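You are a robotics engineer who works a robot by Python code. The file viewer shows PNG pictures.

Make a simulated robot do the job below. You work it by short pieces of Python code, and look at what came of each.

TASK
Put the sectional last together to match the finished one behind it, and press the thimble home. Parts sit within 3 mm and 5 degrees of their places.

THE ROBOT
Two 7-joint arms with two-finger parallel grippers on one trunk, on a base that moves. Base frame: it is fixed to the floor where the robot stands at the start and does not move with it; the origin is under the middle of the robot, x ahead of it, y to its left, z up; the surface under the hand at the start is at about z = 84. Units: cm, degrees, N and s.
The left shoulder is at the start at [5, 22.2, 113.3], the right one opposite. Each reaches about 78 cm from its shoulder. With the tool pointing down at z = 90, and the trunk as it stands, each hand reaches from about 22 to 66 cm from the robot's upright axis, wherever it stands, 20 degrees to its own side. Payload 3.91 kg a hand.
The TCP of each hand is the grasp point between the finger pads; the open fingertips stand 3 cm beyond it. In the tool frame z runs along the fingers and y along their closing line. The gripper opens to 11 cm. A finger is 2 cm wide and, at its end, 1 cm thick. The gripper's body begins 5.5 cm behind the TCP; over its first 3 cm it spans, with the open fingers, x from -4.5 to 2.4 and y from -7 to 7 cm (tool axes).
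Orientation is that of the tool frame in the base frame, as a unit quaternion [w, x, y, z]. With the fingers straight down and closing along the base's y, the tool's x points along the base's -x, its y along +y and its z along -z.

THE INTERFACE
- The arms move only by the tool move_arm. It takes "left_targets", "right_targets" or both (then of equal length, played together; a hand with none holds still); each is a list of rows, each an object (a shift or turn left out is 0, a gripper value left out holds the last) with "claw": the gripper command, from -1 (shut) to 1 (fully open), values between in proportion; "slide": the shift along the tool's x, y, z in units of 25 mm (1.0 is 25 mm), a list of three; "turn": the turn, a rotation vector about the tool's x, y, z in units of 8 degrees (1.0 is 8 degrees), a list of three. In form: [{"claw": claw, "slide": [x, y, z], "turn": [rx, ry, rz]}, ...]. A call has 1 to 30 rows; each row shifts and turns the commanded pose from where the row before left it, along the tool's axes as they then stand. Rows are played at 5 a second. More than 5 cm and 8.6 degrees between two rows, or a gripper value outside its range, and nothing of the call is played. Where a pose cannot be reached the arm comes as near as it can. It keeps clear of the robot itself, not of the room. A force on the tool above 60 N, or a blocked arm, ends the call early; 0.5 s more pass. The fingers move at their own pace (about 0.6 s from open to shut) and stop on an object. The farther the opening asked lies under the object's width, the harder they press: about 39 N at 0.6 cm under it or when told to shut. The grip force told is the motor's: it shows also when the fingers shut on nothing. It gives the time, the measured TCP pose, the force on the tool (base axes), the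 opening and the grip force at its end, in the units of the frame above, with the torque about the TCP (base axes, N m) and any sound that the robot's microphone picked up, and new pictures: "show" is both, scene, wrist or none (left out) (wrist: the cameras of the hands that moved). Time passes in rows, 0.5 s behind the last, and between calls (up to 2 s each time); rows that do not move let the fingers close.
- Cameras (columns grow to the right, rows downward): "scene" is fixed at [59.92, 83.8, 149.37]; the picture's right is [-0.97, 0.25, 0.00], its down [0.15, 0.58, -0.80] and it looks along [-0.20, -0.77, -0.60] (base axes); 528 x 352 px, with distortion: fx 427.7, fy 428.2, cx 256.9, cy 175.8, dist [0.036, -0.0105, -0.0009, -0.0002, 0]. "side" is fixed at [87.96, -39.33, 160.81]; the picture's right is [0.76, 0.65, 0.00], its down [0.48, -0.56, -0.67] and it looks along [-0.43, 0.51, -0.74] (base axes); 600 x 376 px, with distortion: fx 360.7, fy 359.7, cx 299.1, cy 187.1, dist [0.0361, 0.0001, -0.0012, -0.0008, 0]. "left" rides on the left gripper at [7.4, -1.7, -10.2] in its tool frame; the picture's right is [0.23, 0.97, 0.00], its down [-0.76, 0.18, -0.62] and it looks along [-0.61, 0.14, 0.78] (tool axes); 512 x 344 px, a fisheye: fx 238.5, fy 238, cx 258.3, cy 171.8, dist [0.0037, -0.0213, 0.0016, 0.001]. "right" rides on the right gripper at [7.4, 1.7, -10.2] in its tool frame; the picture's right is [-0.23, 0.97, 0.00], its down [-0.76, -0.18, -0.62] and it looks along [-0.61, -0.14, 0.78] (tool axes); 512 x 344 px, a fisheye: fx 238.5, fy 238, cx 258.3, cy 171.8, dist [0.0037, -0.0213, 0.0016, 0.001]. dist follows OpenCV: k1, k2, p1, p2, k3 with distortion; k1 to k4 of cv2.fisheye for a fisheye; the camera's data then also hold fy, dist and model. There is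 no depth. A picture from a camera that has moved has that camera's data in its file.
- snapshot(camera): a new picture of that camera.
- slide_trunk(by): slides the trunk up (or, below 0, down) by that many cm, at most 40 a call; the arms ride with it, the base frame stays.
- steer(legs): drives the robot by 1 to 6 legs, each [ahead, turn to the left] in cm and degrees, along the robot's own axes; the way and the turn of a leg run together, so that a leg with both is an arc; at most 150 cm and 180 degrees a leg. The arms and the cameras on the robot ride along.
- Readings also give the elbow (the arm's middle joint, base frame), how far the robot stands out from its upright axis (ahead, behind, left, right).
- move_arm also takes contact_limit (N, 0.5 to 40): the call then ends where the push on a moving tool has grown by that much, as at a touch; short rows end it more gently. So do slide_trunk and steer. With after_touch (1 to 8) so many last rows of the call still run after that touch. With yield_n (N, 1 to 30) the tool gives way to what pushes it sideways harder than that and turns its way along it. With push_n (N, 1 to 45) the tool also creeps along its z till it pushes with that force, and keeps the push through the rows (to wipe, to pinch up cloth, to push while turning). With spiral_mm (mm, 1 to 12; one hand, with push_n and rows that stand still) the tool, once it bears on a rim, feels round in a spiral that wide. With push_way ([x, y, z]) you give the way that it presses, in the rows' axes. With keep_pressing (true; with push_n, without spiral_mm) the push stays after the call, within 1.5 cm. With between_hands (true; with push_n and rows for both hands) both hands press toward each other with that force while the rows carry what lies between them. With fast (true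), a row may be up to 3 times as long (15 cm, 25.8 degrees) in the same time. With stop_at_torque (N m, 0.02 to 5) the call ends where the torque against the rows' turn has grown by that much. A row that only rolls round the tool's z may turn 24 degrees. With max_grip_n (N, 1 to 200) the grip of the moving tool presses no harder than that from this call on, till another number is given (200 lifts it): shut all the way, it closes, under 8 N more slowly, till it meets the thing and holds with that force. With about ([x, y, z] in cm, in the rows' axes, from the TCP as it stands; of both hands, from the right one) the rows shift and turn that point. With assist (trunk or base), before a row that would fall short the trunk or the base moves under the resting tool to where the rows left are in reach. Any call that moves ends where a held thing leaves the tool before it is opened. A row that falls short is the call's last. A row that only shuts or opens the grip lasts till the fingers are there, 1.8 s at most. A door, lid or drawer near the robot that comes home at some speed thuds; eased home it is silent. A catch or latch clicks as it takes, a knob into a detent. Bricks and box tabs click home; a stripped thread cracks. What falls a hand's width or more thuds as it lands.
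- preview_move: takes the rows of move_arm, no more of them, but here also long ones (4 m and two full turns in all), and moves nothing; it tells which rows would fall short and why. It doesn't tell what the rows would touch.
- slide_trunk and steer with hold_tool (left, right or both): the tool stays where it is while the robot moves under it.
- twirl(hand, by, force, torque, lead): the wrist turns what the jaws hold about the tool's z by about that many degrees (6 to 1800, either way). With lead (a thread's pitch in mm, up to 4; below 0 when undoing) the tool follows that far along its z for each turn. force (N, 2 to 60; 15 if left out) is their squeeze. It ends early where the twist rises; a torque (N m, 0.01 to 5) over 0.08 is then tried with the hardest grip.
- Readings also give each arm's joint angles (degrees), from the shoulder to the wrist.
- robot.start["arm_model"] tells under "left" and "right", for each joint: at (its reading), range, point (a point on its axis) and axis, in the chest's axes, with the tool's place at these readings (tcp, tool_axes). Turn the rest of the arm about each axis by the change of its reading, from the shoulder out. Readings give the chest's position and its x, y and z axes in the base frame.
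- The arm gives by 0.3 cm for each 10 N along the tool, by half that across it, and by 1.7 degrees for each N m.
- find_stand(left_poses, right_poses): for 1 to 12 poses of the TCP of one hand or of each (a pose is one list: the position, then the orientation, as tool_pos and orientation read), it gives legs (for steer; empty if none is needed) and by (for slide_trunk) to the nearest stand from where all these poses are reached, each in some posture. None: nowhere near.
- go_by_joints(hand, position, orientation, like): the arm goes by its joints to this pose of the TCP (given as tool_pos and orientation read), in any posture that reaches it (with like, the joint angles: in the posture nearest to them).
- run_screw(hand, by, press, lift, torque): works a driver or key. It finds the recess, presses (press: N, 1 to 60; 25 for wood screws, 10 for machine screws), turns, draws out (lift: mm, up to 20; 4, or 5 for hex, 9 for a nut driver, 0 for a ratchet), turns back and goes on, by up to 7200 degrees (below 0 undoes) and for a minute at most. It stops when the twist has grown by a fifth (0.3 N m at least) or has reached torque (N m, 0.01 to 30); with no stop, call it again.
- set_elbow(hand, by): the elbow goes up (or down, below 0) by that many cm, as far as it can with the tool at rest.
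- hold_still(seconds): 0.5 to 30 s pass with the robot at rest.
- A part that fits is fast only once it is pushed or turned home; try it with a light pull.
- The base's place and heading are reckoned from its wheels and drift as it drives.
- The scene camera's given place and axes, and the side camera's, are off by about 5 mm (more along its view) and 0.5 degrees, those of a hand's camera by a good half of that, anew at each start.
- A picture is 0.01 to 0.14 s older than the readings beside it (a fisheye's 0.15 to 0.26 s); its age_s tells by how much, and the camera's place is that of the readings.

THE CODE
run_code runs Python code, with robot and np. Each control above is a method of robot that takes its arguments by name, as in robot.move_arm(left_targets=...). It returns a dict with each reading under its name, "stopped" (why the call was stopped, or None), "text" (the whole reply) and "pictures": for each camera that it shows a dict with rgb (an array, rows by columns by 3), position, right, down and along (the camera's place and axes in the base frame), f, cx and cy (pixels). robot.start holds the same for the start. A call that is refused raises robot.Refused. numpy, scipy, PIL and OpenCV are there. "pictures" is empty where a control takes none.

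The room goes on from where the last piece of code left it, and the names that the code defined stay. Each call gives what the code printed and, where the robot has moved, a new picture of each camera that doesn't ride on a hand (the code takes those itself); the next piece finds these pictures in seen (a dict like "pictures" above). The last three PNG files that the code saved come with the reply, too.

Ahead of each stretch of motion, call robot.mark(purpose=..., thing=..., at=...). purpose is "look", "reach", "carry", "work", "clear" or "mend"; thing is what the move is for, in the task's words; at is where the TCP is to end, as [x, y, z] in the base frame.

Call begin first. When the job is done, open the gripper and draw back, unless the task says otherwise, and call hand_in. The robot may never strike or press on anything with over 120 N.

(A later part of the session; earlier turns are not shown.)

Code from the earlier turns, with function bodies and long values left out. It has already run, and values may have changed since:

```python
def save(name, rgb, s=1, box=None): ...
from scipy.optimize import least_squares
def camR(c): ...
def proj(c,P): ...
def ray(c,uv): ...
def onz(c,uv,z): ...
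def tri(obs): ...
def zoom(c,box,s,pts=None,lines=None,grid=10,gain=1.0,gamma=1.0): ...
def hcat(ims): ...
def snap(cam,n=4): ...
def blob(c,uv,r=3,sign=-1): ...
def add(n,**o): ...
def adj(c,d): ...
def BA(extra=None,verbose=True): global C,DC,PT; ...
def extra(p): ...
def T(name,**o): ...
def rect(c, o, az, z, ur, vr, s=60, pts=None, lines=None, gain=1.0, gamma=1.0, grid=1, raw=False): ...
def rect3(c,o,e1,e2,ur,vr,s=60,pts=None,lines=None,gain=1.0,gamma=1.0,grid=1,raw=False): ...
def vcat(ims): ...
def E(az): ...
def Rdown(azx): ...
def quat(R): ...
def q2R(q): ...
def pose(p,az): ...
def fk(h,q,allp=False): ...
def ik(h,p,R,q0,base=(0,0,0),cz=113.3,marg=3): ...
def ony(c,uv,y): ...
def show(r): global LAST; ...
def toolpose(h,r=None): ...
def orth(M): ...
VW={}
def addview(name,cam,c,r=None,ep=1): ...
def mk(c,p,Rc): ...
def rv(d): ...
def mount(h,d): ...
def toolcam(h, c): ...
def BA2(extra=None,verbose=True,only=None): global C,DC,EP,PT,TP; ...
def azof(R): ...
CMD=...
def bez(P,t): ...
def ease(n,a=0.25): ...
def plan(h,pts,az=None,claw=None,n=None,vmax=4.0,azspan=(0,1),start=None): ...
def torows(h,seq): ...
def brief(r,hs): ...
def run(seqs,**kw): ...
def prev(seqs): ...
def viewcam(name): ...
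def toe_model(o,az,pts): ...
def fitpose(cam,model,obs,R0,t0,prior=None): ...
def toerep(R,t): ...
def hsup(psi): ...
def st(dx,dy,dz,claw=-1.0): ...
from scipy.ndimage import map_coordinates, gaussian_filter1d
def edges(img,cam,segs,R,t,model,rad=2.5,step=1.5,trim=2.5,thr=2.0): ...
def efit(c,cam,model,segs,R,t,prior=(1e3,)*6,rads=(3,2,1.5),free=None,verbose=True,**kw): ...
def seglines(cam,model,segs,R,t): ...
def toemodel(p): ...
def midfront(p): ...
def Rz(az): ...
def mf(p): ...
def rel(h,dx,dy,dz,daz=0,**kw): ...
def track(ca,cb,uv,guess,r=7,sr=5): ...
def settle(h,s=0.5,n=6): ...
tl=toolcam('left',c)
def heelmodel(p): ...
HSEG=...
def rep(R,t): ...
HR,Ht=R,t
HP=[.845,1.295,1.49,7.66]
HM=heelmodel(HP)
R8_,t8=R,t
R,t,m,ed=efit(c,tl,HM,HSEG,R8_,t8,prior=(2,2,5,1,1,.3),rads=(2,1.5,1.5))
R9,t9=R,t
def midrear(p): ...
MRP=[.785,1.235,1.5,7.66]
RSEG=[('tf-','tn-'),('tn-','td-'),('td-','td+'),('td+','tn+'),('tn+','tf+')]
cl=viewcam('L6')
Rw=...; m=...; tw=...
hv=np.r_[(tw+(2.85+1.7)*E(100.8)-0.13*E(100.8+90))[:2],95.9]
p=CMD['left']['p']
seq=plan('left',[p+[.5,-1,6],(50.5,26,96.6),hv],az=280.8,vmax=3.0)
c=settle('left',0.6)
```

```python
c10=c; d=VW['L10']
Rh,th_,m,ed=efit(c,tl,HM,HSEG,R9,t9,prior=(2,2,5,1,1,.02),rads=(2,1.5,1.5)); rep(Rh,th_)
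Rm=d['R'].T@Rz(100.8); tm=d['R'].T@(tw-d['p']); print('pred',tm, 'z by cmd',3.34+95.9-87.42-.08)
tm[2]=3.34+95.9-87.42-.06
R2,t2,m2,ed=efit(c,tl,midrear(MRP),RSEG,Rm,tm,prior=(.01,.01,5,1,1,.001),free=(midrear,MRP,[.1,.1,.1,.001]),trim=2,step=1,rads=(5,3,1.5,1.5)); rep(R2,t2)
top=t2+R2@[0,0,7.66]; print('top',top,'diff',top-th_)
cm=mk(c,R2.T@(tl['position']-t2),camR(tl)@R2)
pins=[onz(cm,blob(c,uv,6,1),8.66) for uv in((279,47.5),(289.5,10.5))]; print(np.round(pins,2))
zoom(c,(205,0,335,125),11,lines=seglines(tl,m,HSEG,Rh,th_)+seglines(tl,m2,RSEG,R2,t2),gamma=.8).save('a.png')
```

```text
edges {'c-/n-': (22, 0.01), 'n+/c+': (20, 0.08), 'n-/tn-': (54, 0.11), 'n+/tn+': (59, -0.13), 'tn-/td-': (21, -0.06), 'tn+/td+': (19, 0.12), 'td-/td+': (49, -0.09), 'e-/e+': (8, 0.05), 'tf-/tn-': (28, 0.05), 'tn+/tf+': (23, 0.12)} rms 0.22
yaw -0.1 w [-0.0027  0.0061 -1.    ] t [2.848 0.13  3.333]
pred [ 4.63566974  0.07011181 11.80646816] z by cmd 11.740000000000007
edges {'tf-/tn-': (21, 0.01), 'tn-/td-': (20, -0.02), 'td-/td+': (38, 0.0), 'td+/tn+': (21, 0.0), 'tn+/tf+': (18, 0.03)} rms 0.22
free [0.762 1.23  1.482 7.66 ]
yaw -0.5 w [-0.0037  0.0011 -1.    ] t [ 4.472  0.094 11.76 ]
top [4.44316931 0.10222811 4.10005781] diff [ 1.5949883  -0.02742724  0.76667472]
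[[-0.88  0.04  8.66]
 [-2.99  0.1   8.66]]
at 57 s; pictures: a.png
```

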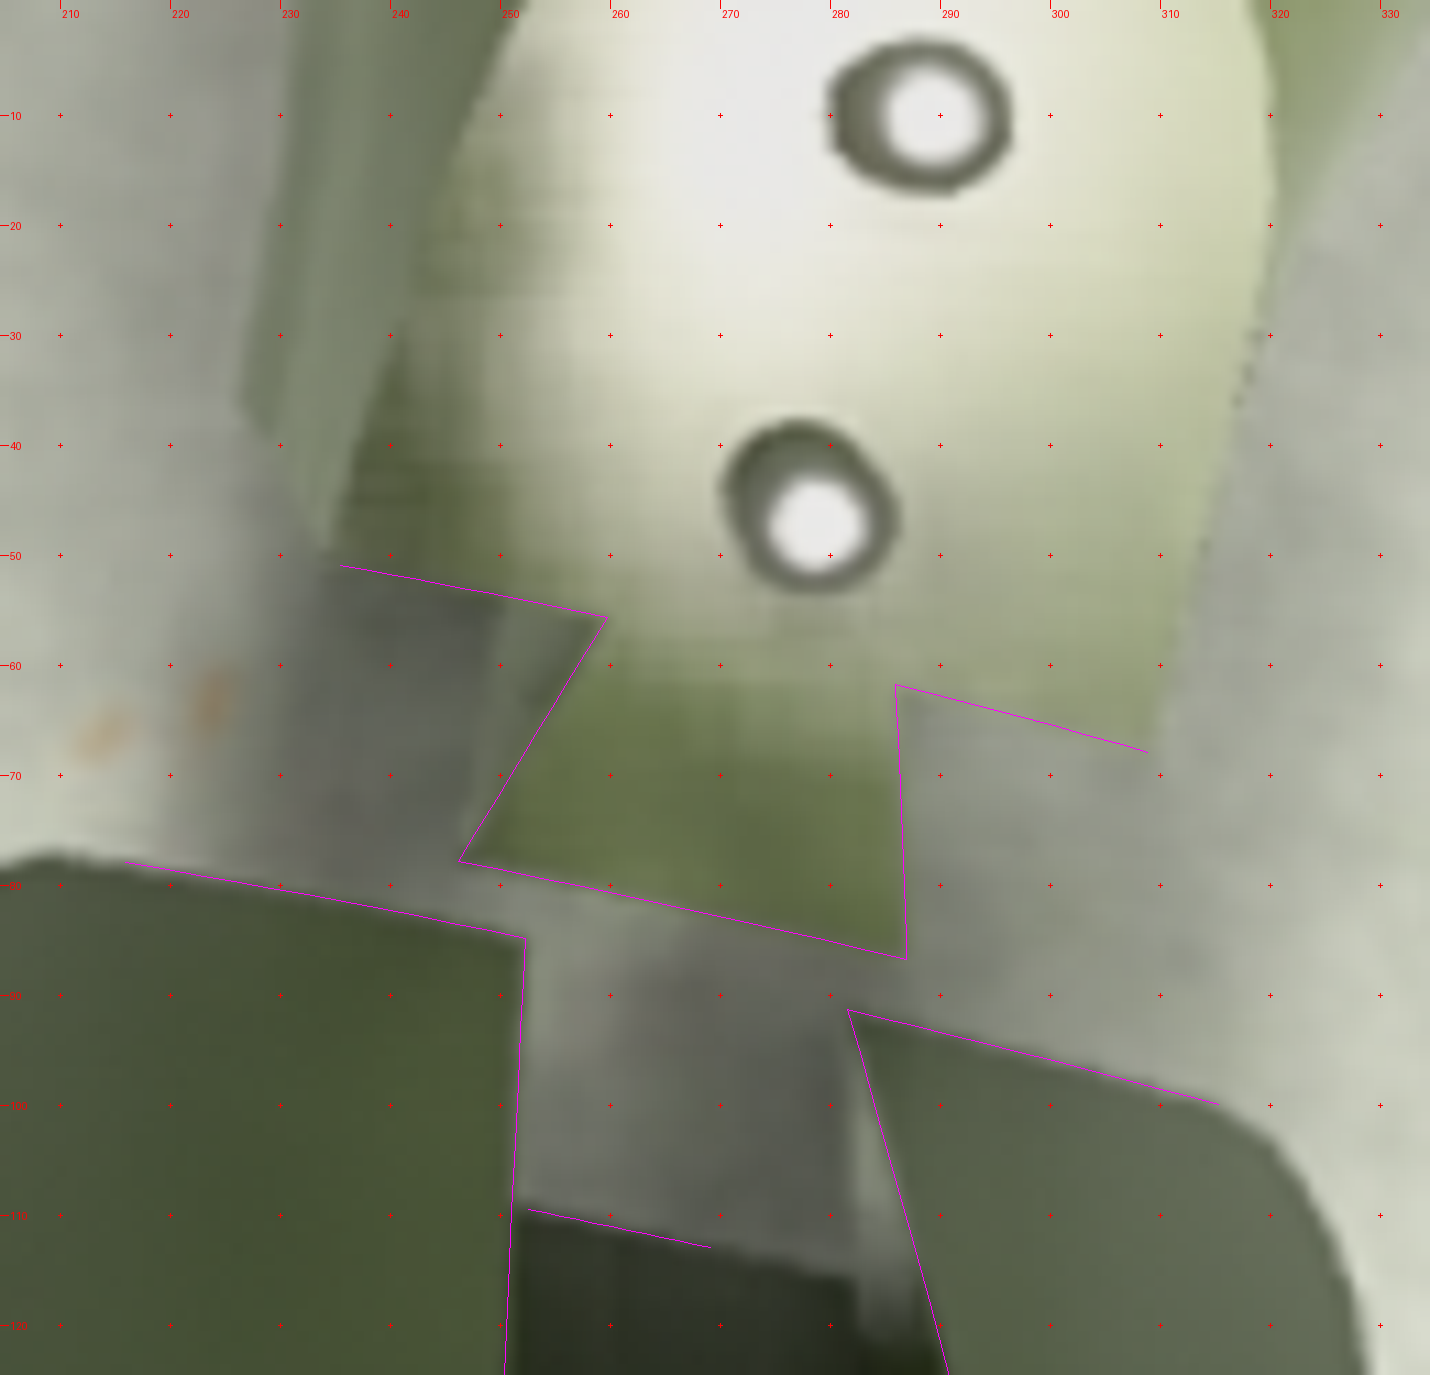

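```python
seq=rel('left',1.53,-0.01,0.55,daz=0.35,n=4)
r=run({'left':seq})
c=settle('left',0.6); addview('L11','left',c)
MR=midrear([.762,1.23,1.482,7.66])
p1=blob(c,proj(tl,R2@pins[0]+t2-[1.53,0,.55])[0],6,1); p2=blob(c,proj(tl,R2@pins[1]+t2-[1.53,0,.55])[0],6,1)
zt=t2[2]-.55
def onplane(cam,uv,z): v=ray(cam,uv); return cam['position']+v*(z-cam['position'][2])/v[2]
q=np.array([onplane(tl,p,zt-8.66) for p in(p1,p2)]); q0=np.array([R2@p+t2 for p in pins]); print('shift',(q0-q).round(3))
sh=(q0-q).mean(0); top=t2+R2@[0,0,7.66]-sh; print('diff',(top-th_).round(3))
hcat([zoom(c,(205,40,335,135),8,lines=seglines(tl,HM,HSEG,Rh,th_)+seglines(tl,MR,RSEG,R2,t2-sh),gamma=.6)]).save('a.png')
zoom(c,(225,70,315,130),14,gamma=.5,grid=0).save('b.png')
```

```text
time: 58.3
left_tool_pos: [53.12, 17.94, 95.36]
left_orientation: [-0.001, 0.771, -0.637, -0.002]
left_ft_force: [0.0, 0.4, -2.8]
left_torque: [-0.03, 0.01, -0.01]
left_gripper_width: 6.61
left_finger_force: 39.7
left_joint angles: [96.0, 35.1, -95.3, 115.8, -86.4, 86.4, -8.8]
left_elbow: [41.6, 44.33, 116.28]
left joints allow a turn about the tool's z of: [160.0, -180.0]
trunk travel left (down, up): [-37.7, 10.6]
chest position: [18.32, 1.81, 113.69]
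stopped: None
left cmd [53.1  17.87 95.35] 281.15 read-cmd [0.02 0.07 0.01] rot [ 0.23  0.1  -0.28]
t 58.9 [53.09, 17.96, 95.37] [-0.001, 0.771, -0.637, -0.002] F [-0.09, 0.19, -3.09] w 6.61 39.4
shift [[1.419 0.003 0.547]
 [1.47  0.041 0.539]]
diff [ 0.15  -0.049  0.224]
at 59 s; pictures: scene, side, a.png, b.png
```

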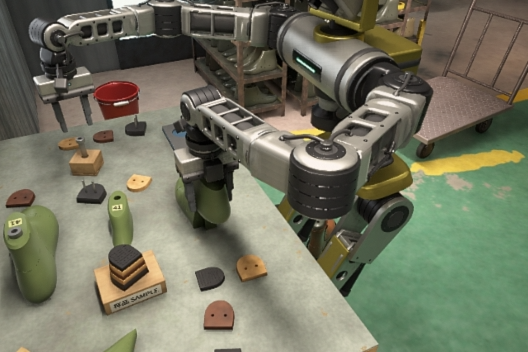

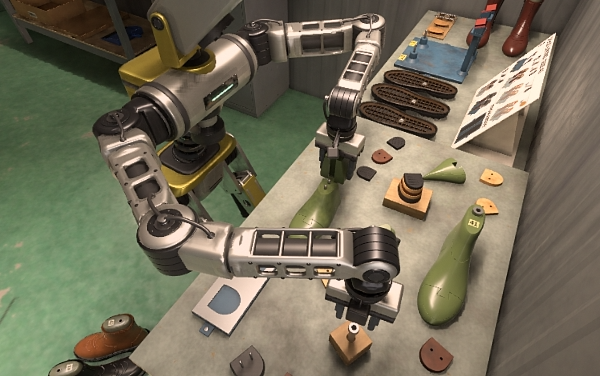

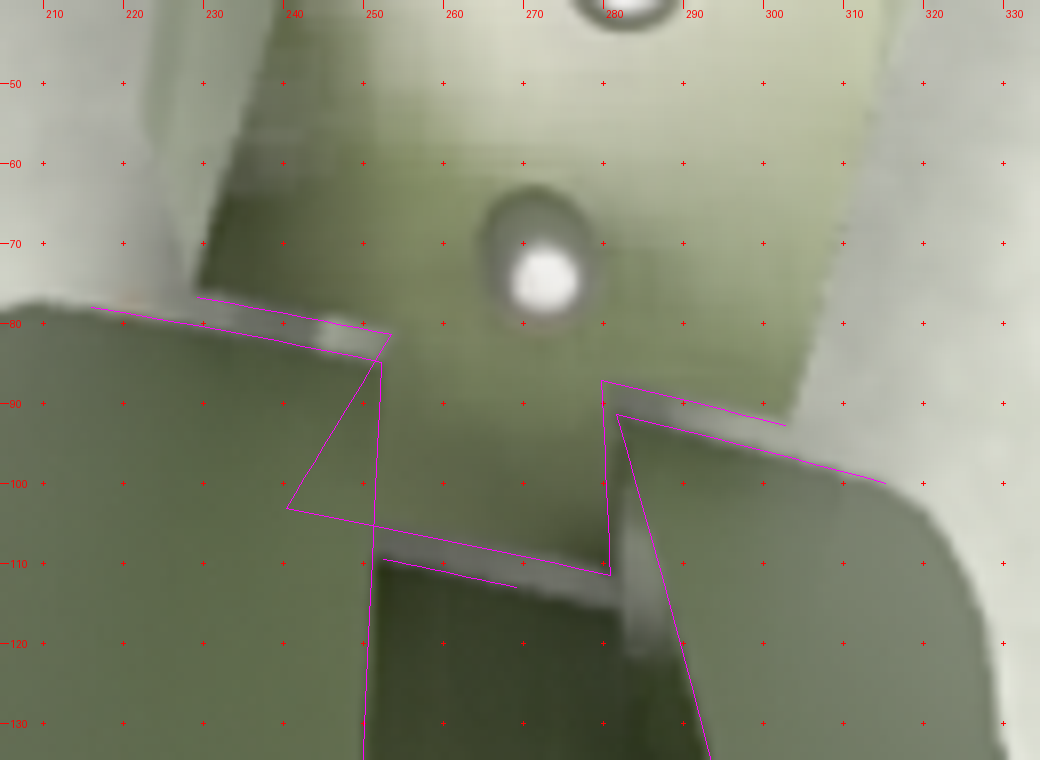

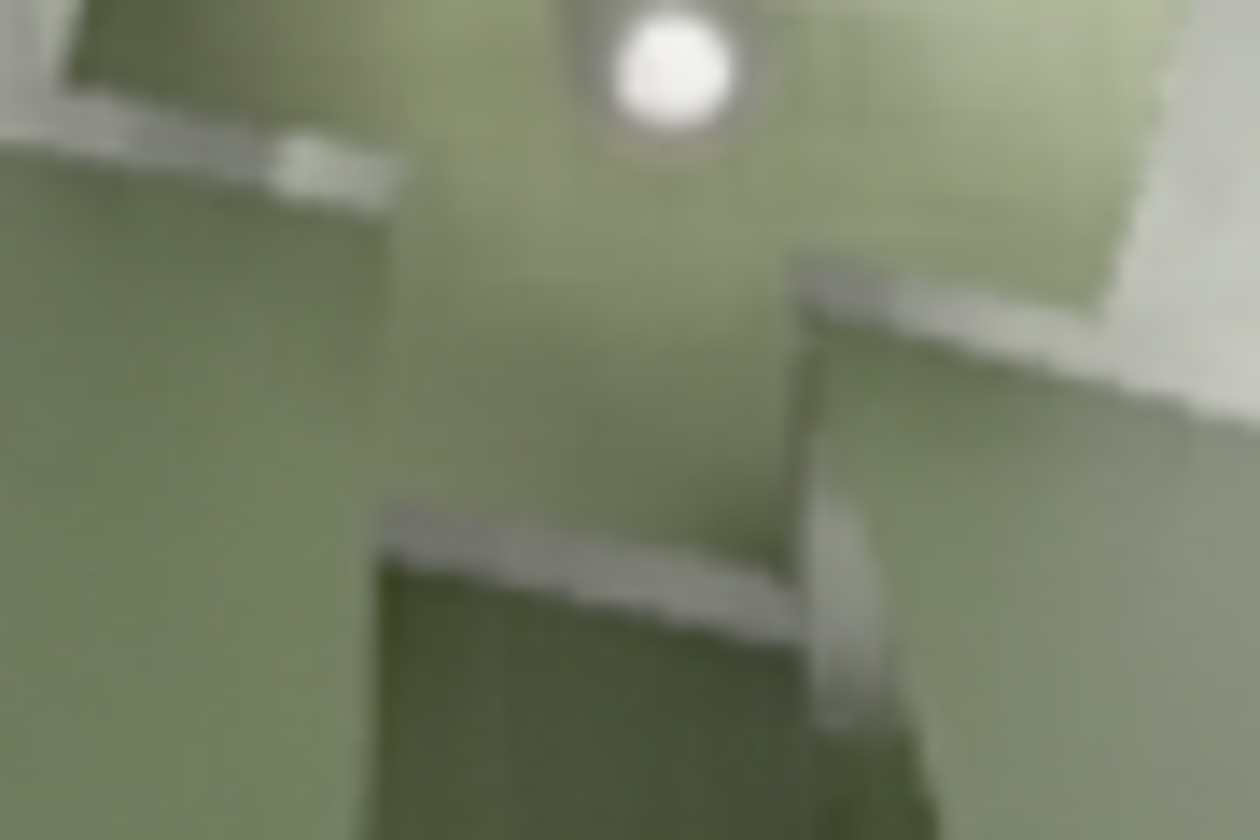

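```python
c11=c
def trueshift(na,nb,L):
    va,vb=viewcam(na),viewcam(nb); Pw=[];uvb=[]
    for uv,z in L:
        P=onz(va,np.array(uv,float),z); gq=proj(vb,P)[0]; u2,sc=track(VW[na]['c'],VW[nb]['c'],uv,gq)
        if sc>.9: Pw.append(P);uvb.append(u2)
    def f(x):
        cc=mk(vb,vb['position']+x[:3],camR(vb)@rv(x[3:]).T); return np.r_[(proj(cc,Pw)-np.array(uvb)).ravel()/.25,x/[.15,.15,.15,.1,.1,.1]]
    s=least_squares(f,np.zeros(6),loss='soft_l1'); print(len(Pw),s.x.round(3),(s.fun[:-6]*.25).round(1))
    return VW[na]['R'].T@(VW[nb]['p']+s.x[:3]+np.cross(np.radians(s.x[3:]),VW[nb]['p']-vb['position'])-VW[na]['p'])
print(trueshift('L10','L11',[((61,40),84.05),((400,32),84.05),((351,126),84.05),((368,152),84.05),((123,78),84.05),((117,161),87.5),((38,89),87.5),((129,146),84.05),((279,47.5),92.7),((289.5,10.5),92.7),((108,89),87.5),((88,22),84.05)]).round(3))
MR2=dict(MR); MR2['q']=(1.482,-.4,7.66); MR2['r']=(.4,.888,7.66)
for gap in(.22,.35):
    R3_,t3,m3,ed=efit(c,tl,MR2,[('tf-','tn-'),('tn+','tf+'),('q','td+'),('r','td+')],rv([0,0,.35])@R2,np.r_[(t2-sh)[:2],th_[2]+gap+7.66],prior=(.01,.01,1,1,1,.001),trim=1.5,step=1,rads=(1.3,1.2)); rep(R3_,t3); print('diff',(t3+R3_@[0,0,7.66]-th_).round(3))
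```

```text
11 [-0.139  0.082  0.026 -0.002  0.058  0.05 ] [ 0.  -0.  -0.1  0.1 -0.  -0.   0.1  0.1 -0.2 -0.3  0.2  0.8  0.6 -0.
  0.1 -0.6  0.  -0.1 -0.   0.2 -0.3  0. ]
[ 1.432 -0.006  0.478]
edges {'tf-/tn-': (22, -0.02), 'tn+/tf+': (21, -0.02), 'q/td+': (25, 0.04), 'r/td+': (7, 0.03)} rms 0.24
yaw -0.22 w [-0.0037  0.0011 -1.    ] t [ 3.058  0.107 11.213]
diff [ 0.181 -0.014  0.22 ]
edges {'tf-/tn-': (22, 0.04), 'tn+/tf+': (21, 0.1), 'q/td+': (25, -0.09), 'r/td+': (6, 0.01)} rms 0.23
yaw -0.13 w [-0.0037  0.0011 -1.    ] t [ 3.014  0.126 11.343]
diff [0.138 0.005 0.35 ]
at 59 s; pictures: none, as the robot has not moved
```

```python
s1=rel('left',0.10,0.0,0.0,n=1); s1+=[dict(s1[-1])]; b=s1[-1]
D=b['p'][2]-87.42
seq=s1+[dict(b,p=b['p']-[0,0,dz]) for dz in [.15,.3,.45,.6,.85,1.2]+list(np.linspace(1.7,D-.5,13))+[D-.2,D]]
seq+=[dict(seq[-1])]*2
r=run({'left':seq},contact_limit=4)
c=snap('left',3); save('a.png',c['rgb'],3)
```

```text
time: 64.4
left_tool_pos: [53.16, 18.0, 87.27]
left_orientation: [-0.001, 0.771, -0.637, -0.003]
left_ft_force: [-0.2, 0.7, -3.1]
left_mean force: [0.09, -0.26, -2.31]
left_torque: [-0.04, 0.0, 0.0]
left_gripper_width: 6.61
left_finger_force: 39.1
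left_joint angles: [88.6, 33.7, -103.0, 113.9, -96.7, 78.1, -8.3]
left_elbow: [41.89, 43.83, 112.65]
left joints allow a turn about the tool's z of: [160.0, -180.0]
trunk travel left (down, up): [-37.7, 10.6]
chest position: [18.33, 1.82, 113.69]
stopped: None
left cmd [53.12 17.77 87.42] 281.15 read-cmd [ 0.04  0.23 -0.15] rot [ 0.31  0.19 -0.28]
at 64 s; pictures: scene, side, a.png
```

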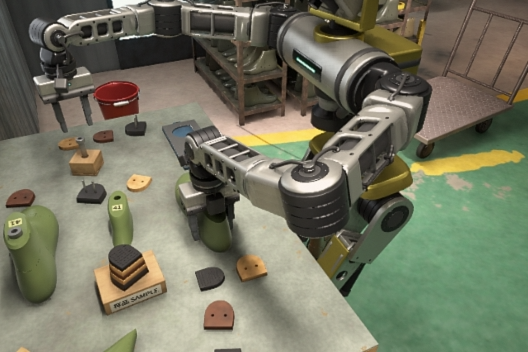

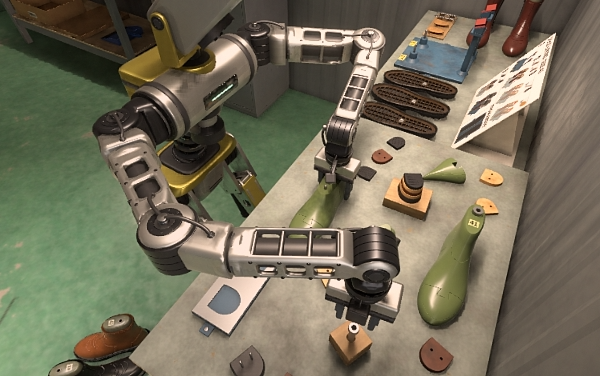

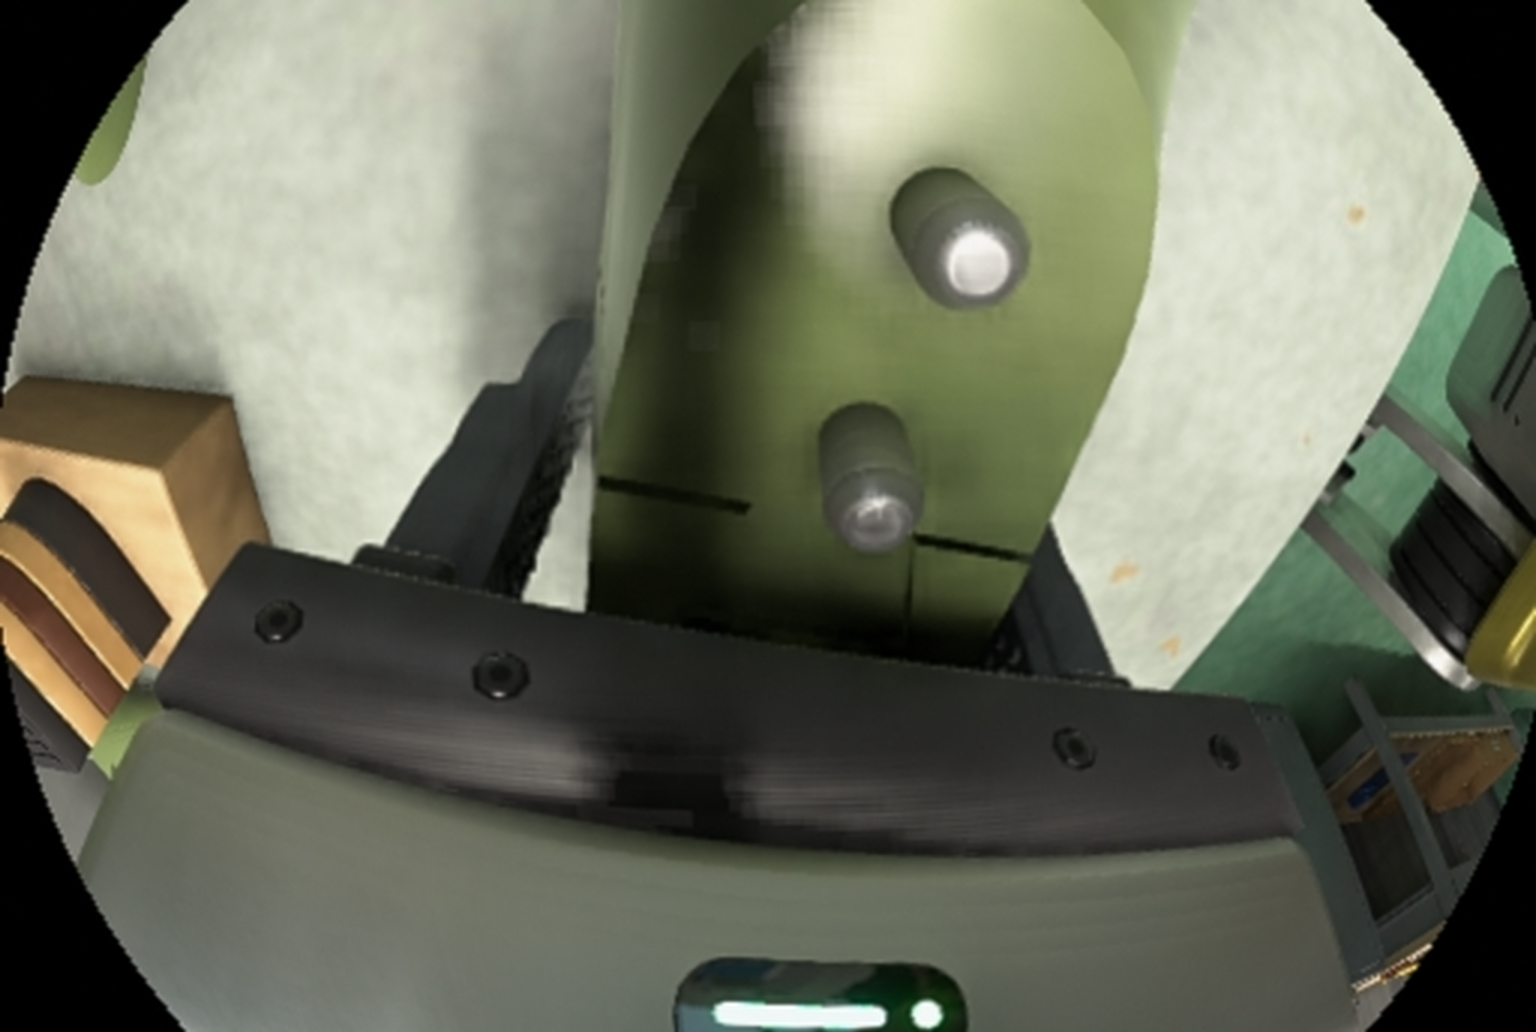

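```python
seq=rel('left',0.05,0,0.17,n=1); seq+=[dict(seq[-1])]*2
r=run({'left':seq},contact_limit=8)
c=snap('left',4); addview('L12','left',c); save('a.png',c['rgb'],3)
```

```text
time: 65.1
left_tool_pos: [53.09, 17.87, 87.27]
left_orientation: [-0.001, 0.771, -0.637, -0.002]
left_ft_force: [0.8, 1.7, -1.2]
left_mean force: [-0.02, 0.35, -0.41]
left_torque: [-0.06, 0.02, -0.01]
left_gripper_width: 6.61
left_finger_force: 38.9
left_joint angles: [88.6, 33.5, -103.0, 113.8, -96.7, 78.2, -8.2]
left_elbow: [41.84, 43.78, 112.82]
left joints allow a turn about the tool's z of: [160.0, -180.0]
trunk travel left (down, up): [-37.7, 10.6]
chest position: [18.31, 1.81, 113.7]
stopped: None
left cmd [53.13 17.72 87.25] 281.15 read-cmd [-0.04  0.15  0.02] rot [ 0.23  0.1  -0.28]
at 65 s; pictures: scene, side, a.png
```

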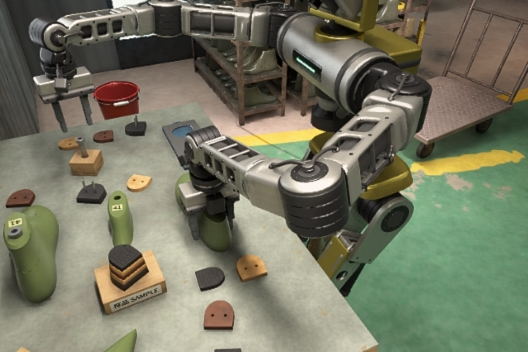

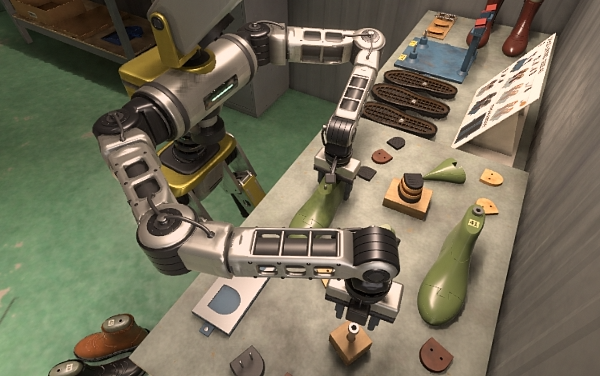

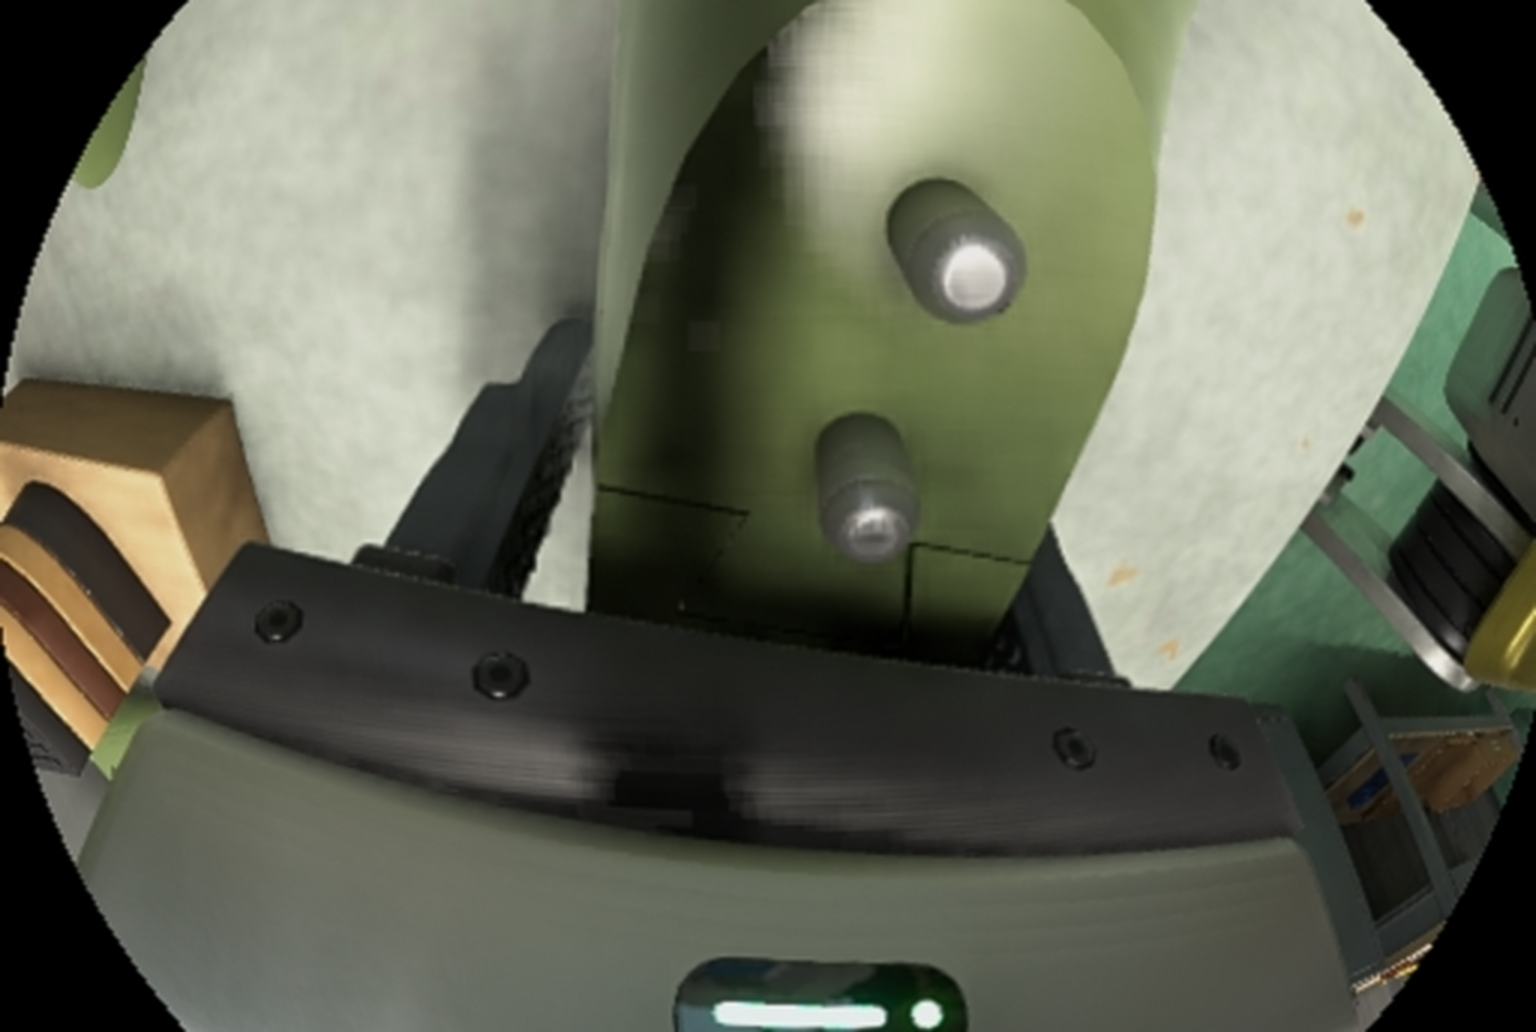

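```python
b=CMD['left']; o=dict(b,claw=0.6)
seq=[o]+plan('left',[b['p']+[0,0,9.5]],start=o,vmax=3.0)
robot.mark(purpose='clear',thing='heel of the last',at=[float(v) for v in seq[-1]['p']])
r=run({'left':seq})
c=settle('left',0.5); addview('L13','left',c); save('a.png',c['rgb'],3)
```

```text
time: 66.8
left_tool_pos: [53.03, 18.09, 96.79]
left_orientation: [-0.001, 0.775, -0.633, -0.001]
left_ft_force: [-0.4, -0.2, 0.4]
left_torque: [-0.01, -0.01, 0.03]
left_gripper_width: 8.79
left_finger_force: 0.0
left_joint angles: [97.8, 35.2, -94.5, 115.8, -84.2, 87.5, -8.5]
left_elbow: [41.13, 44.11, 117.2]
left joints allow a turn about the tool's z of: [160.0, -180.0]
trunk travel left (down, up): [-37.7, 10.6]
chest position: [18.29, 1.82, 113.69]
stopped: None
left cmd [53.13 17.72 96.75] 281.15 read-cmd [-0.1   0.37  0.04] rot [0.16 0.02 0.37]
t 67.3 [53.06, 18.06, 96.74] [0.0, 0.775, -0.633, -0.002] F [-0.03, -0.32, -0.22] w 8.79 0.0
at 67 s; pictures: scene, side, a.png
```

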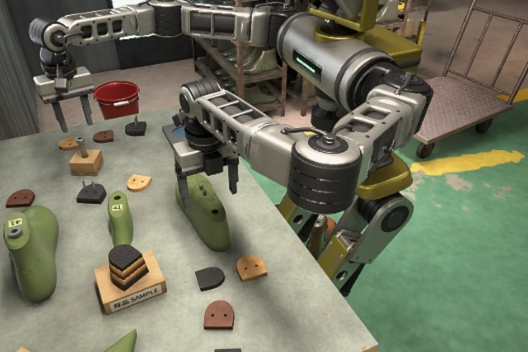

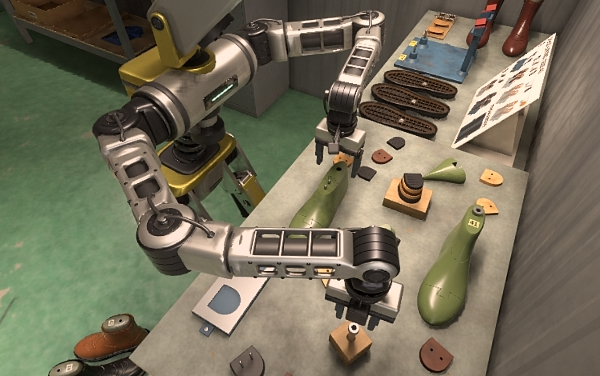

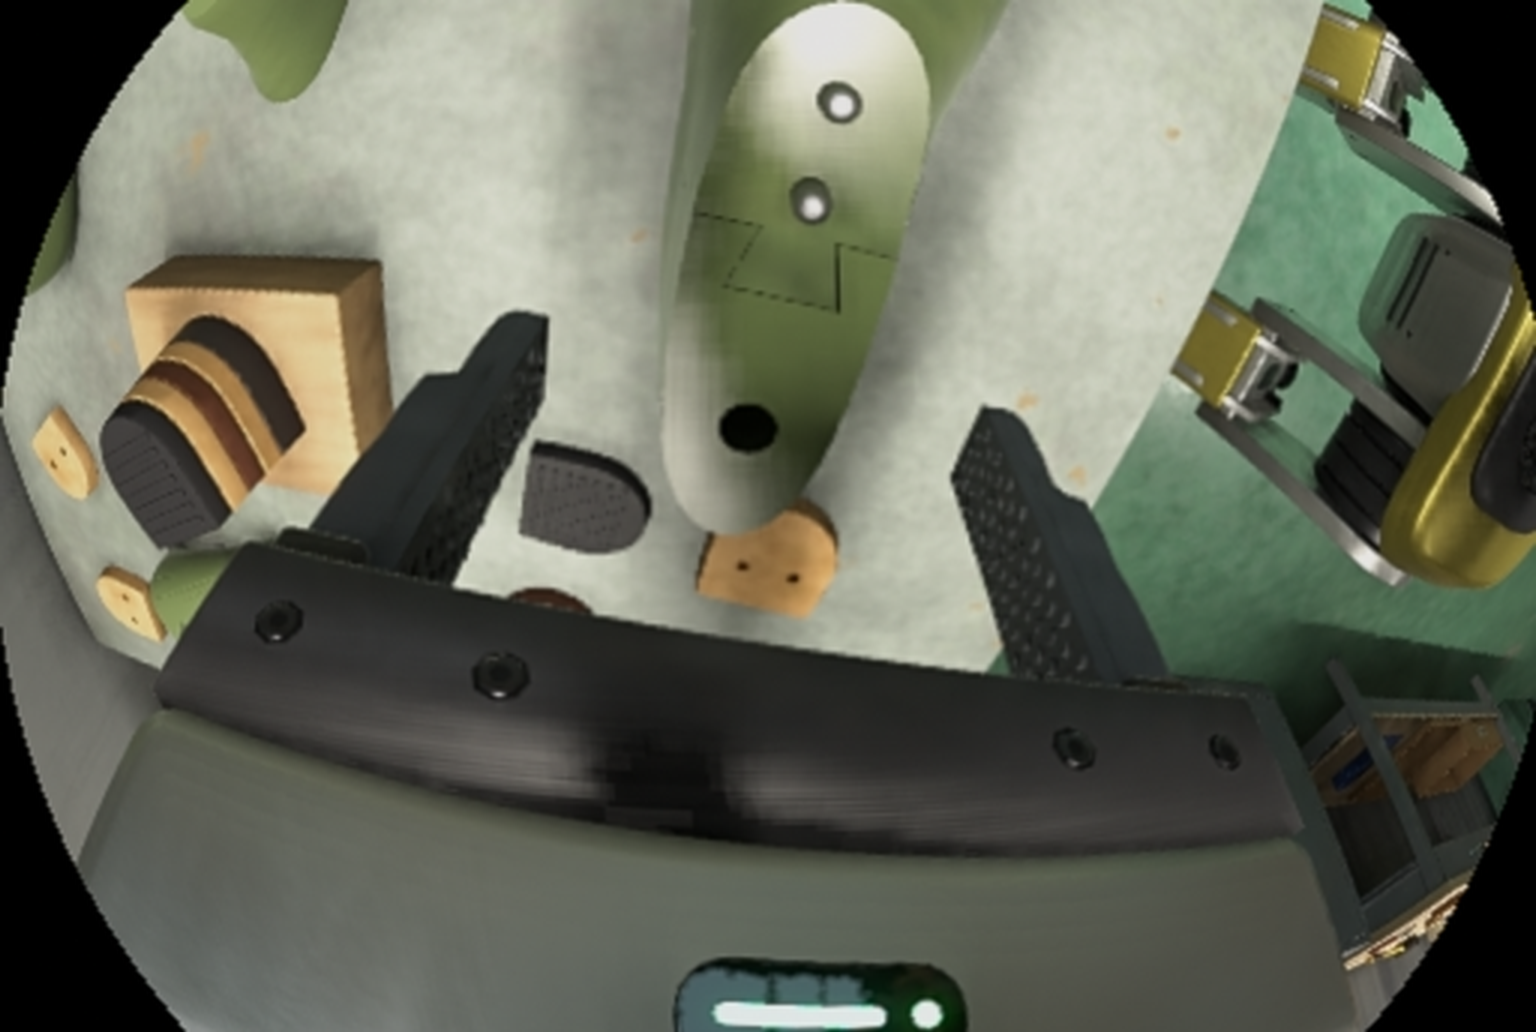

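```python
c13l=c; d=VW['L13']; print(d['p'],azof(d['R'])%360)
CMD['left']=dict(p=d['p']+[0.03,-0.1,0.05],az=azof(d['R'])%360,claw=0.6)
Rs=d['R'].T@Rz(100.9); zs=3.34+9.47
ts=onplane(tl,np.array([266.3,78.3]),zs-7.66); print(ts)
# top frame: origin on top face
ct=mk(c,Rs.T@(tl['position']-ts),camR(tl)@Rs)
hole=onz(ct,blob(c,(249.3,142.5),13),0); pp=[onz(ct,blob(c,uv,5,1),1.0) for uv in((271,68.5),(280.7,34.7))]; print(hole,pp)
a=rect3(ct,np.zeros(3),np.array([0,1.,0]),np.array([-1.,0,0]),(-3,3),(-9,5.6),80,gamma=.8)
c12=VW['L12']['c']; 
hcat([a,zoom(c,(210,0,320,185),6)]).save('a.png')
```

```text
[53.06626956 18.00540381 96.7505454 ] 281.397581489639
[2.90472723 0.13056841 5.15      ]
[4.90947029 0.03872584 0.        ] [array([-0.91602728, -0.01697922,  1.        ]), array([-3.00325375, -0.02135173,  1.        ])]
at 67 s; pictures: a.png
```

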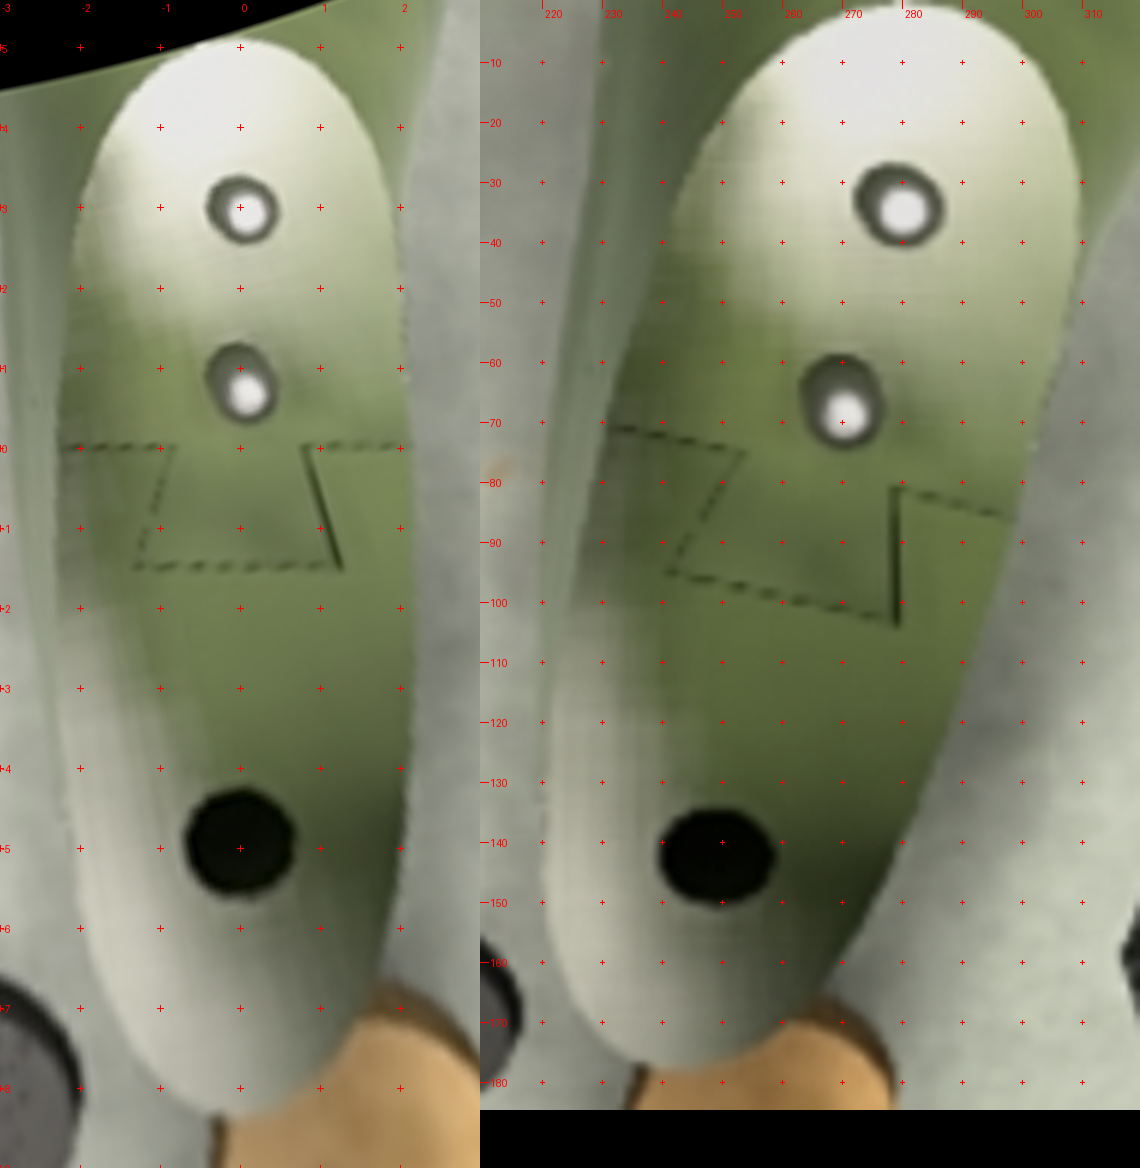

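```python
def outline(cam,z,P0,rad=.25,step=.02):
    # refine closed/open polyline P0 (u,v) on plane z by gradient search along its normals
    P0=np.array(P0,float); out=[]; img=np.asarray(cam['rgb'],float)
    for i,p in enumerate(P0):
        tg=P0[min(i+1,len(P0)-1)]-P0[max(i-1,0)]; tg/=np.linalg.norm(tg); n=np.array([-tg[1],tg[0]]); s=np.arange(-rad-.1,rad+.1,step/2)
        pr=0
        for o in(-.06,0,.06):
            Q=p+n*s[:,None]+tg*o; uv=proj(cam,np.c_[Q,np.full(len(s),z)])
            pr=pr+np.array([map_coordinates(img[...,k],uv.T[::-1],order=3,prefilter=False,mode='nearest') for k in range(3)])
        gm=np.linalg.norm(np.gradient(pr,axis=1),axis=0); j=np.argmax(gm*(np.abs(s)<=rad)); w=np.clip(gm-.6*gm[j],0,None)*(np.abs(s-s[j])<.1)
        out.append(p+n*(w*s).sum()/w.sum())
    return np.array(out)
O0=[(1,-2.3),(0,-2.28),(-1,-2.22),(-2,-2.13),(-2.5,-2.08),(-3,-2.0),(-3.5,-1.87),(-4,-1.68),(-4.4,-1.43),(-4.75,-1.1),(-5,-.65),(-5.12,-.1),(-5.03,.45),(-4.75,.95),(-4.4,1.3),(-4,1.52),(-3.5,1.73),(-3,1.87),(-2.5,1.95),(-2,2.0),(-1,2.08),(0,2.13),(1,2.16)]
SEAT=outline(ct,0,O0,.15); print(SEAT.round(2).tolist())
SEAT_W=(d['R']@Rs,d['p']+d['R']@ts); print(SEAT_W[1],azof(SEAT_W[0]))
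g=np.r_[(PT['conehole']+3.0*E(91.5))[:2],94.0]
seq=plan('left',[(60,15.5,98.5),(70,11.5,98.5),g],az=451.5,claw=0.25,vmax=4.0,azspan=(0,.97)); print(len(seq)); prev({'left':seq})
print([(s['p'].round(1).tolist(),round(s['az'])) for s in seq])
```

```text
[[1.0, -2.3], [-0.0, -2.3], [-1.0, -2.25], [-2.01, -2.23], [-2.5, -2.09], [-3.0, -1.99], [-3.49, -1.84], [-3.98, -1.64], [-4.38, -1.4], [-4.71, -1.07], [-4.96, -0.64], [-5.11, -0.1], [-5.03, 0.45], [-4.76, 0.96], [-4.4, 1.3], [-4.01, 1.53], [-3.51, 1.74], [-3.0, 1.87], [-2.5, 1.93], [-2.0, 2.01], [-1.0, 2.07], [-0.0, 2.16], [1.0, 2.18]]
[53.49489544 15.14643252 91.59113154] 100.9
26
every row is in reach
[([53.3, 17.8, 96.9], 283), ([53.7, 17.7, 96.9], 286), ([54.1, 17.5, 97.0], 291), ([54.8, 17.3, 97.2], 296), ([55.6, 17.0, 97.3], 303), ([56.5, 16.7, 97.5], 312), ([57.4, 16.4, 97.6], 320), ([58.3, 16.0, 97.7], 328), ([59.2, 15.7, 97.8], 336), ([60.2, 15.3, 97.8], 344), ([61.1, 15.0, 97.8], 353), ([62.0, 14.6, 97.8], 361), ([63.0, 14.3, 97.8], 369), ([63.9, 13.9, 97.8], 377), ([64.8, 13.6, 97.7], 386), ([65.7, 13.2, 97.5], 394), ([66.6, 12.9, 97.4], 402), ([67.5, 12.5, 97.1], 410), ([68.4, 12.2, 96.8], 418), ([69.3, 11.8, 96.5], 427), ([70.1, 11.5, 96.0], 435), ([70.7, 11.3, 95.5], 442), ([71.2, 11.2, 95.0], 447), ([71.5, 11.1, 94.5], 452), ([71.6, 11.0, 94.2], 452), ([71.7, 11.0, 94.0], 452)]
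at 67 s; pictures: scene, side
```

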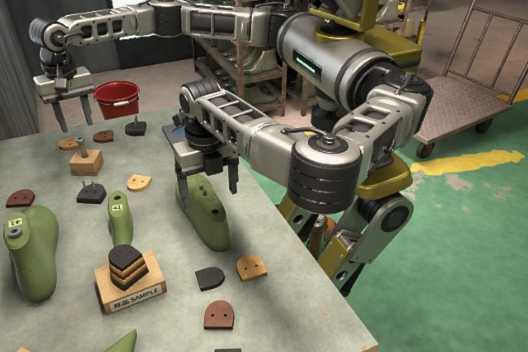

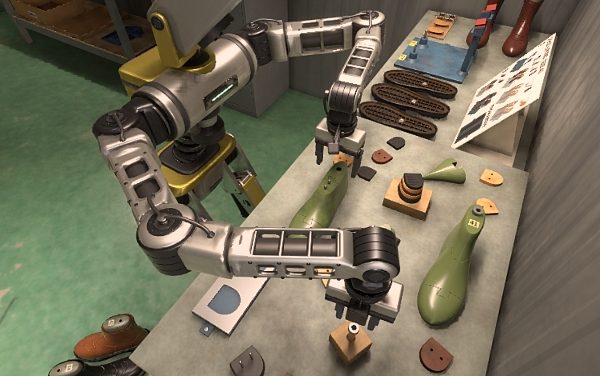

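```python
robot.mark(purpose='reach',thing='cone (top block) of the last',at=[float(g[0]),float(g[1]),89.4])
r=run({'left':seq})
c=settle('left',0.5); addview('L14','left',c); save('a.png',c['rgb'],3)
```

```text
time: 72.8
left_tool_pos: [71.81, 10.95, 93.87]
left_orientation: [0.001, 0.7, 0.714, -0.003]
left_ft_force: [0.3, 0.0, -0.1]
left_torque: [0.01, -0.02, 0.02]
left_gripper_width: 6.89
left_finger_force: 0.0
left_joint angles: [94.7, 0.7, -101.1, 52.6, -79.2, 84.2, 131.7]
left_elbow: [48.88, 28.28, 115.43]
left joints allow a turn about the tool's z of: [300.0, -40.0]
trunk travel left (down, up): [-37.7, 10.6]
chest position: [18.17, 1.68, 113.45]
stopped: None
left cmd [71.71 10.97 94.  ] 451.5 read-cmd [ 0.1  -0.02 -0.13] rot [-0.33  0.16 -0.37]
t 73.3 [71.79, 10.93, 93.87] [0.0, 0.699, 0.716, -0.002] F [0.34, -0.27, -0.36] w 6.89 0.0
at 73 s; pictures: scene, side, a.png
```

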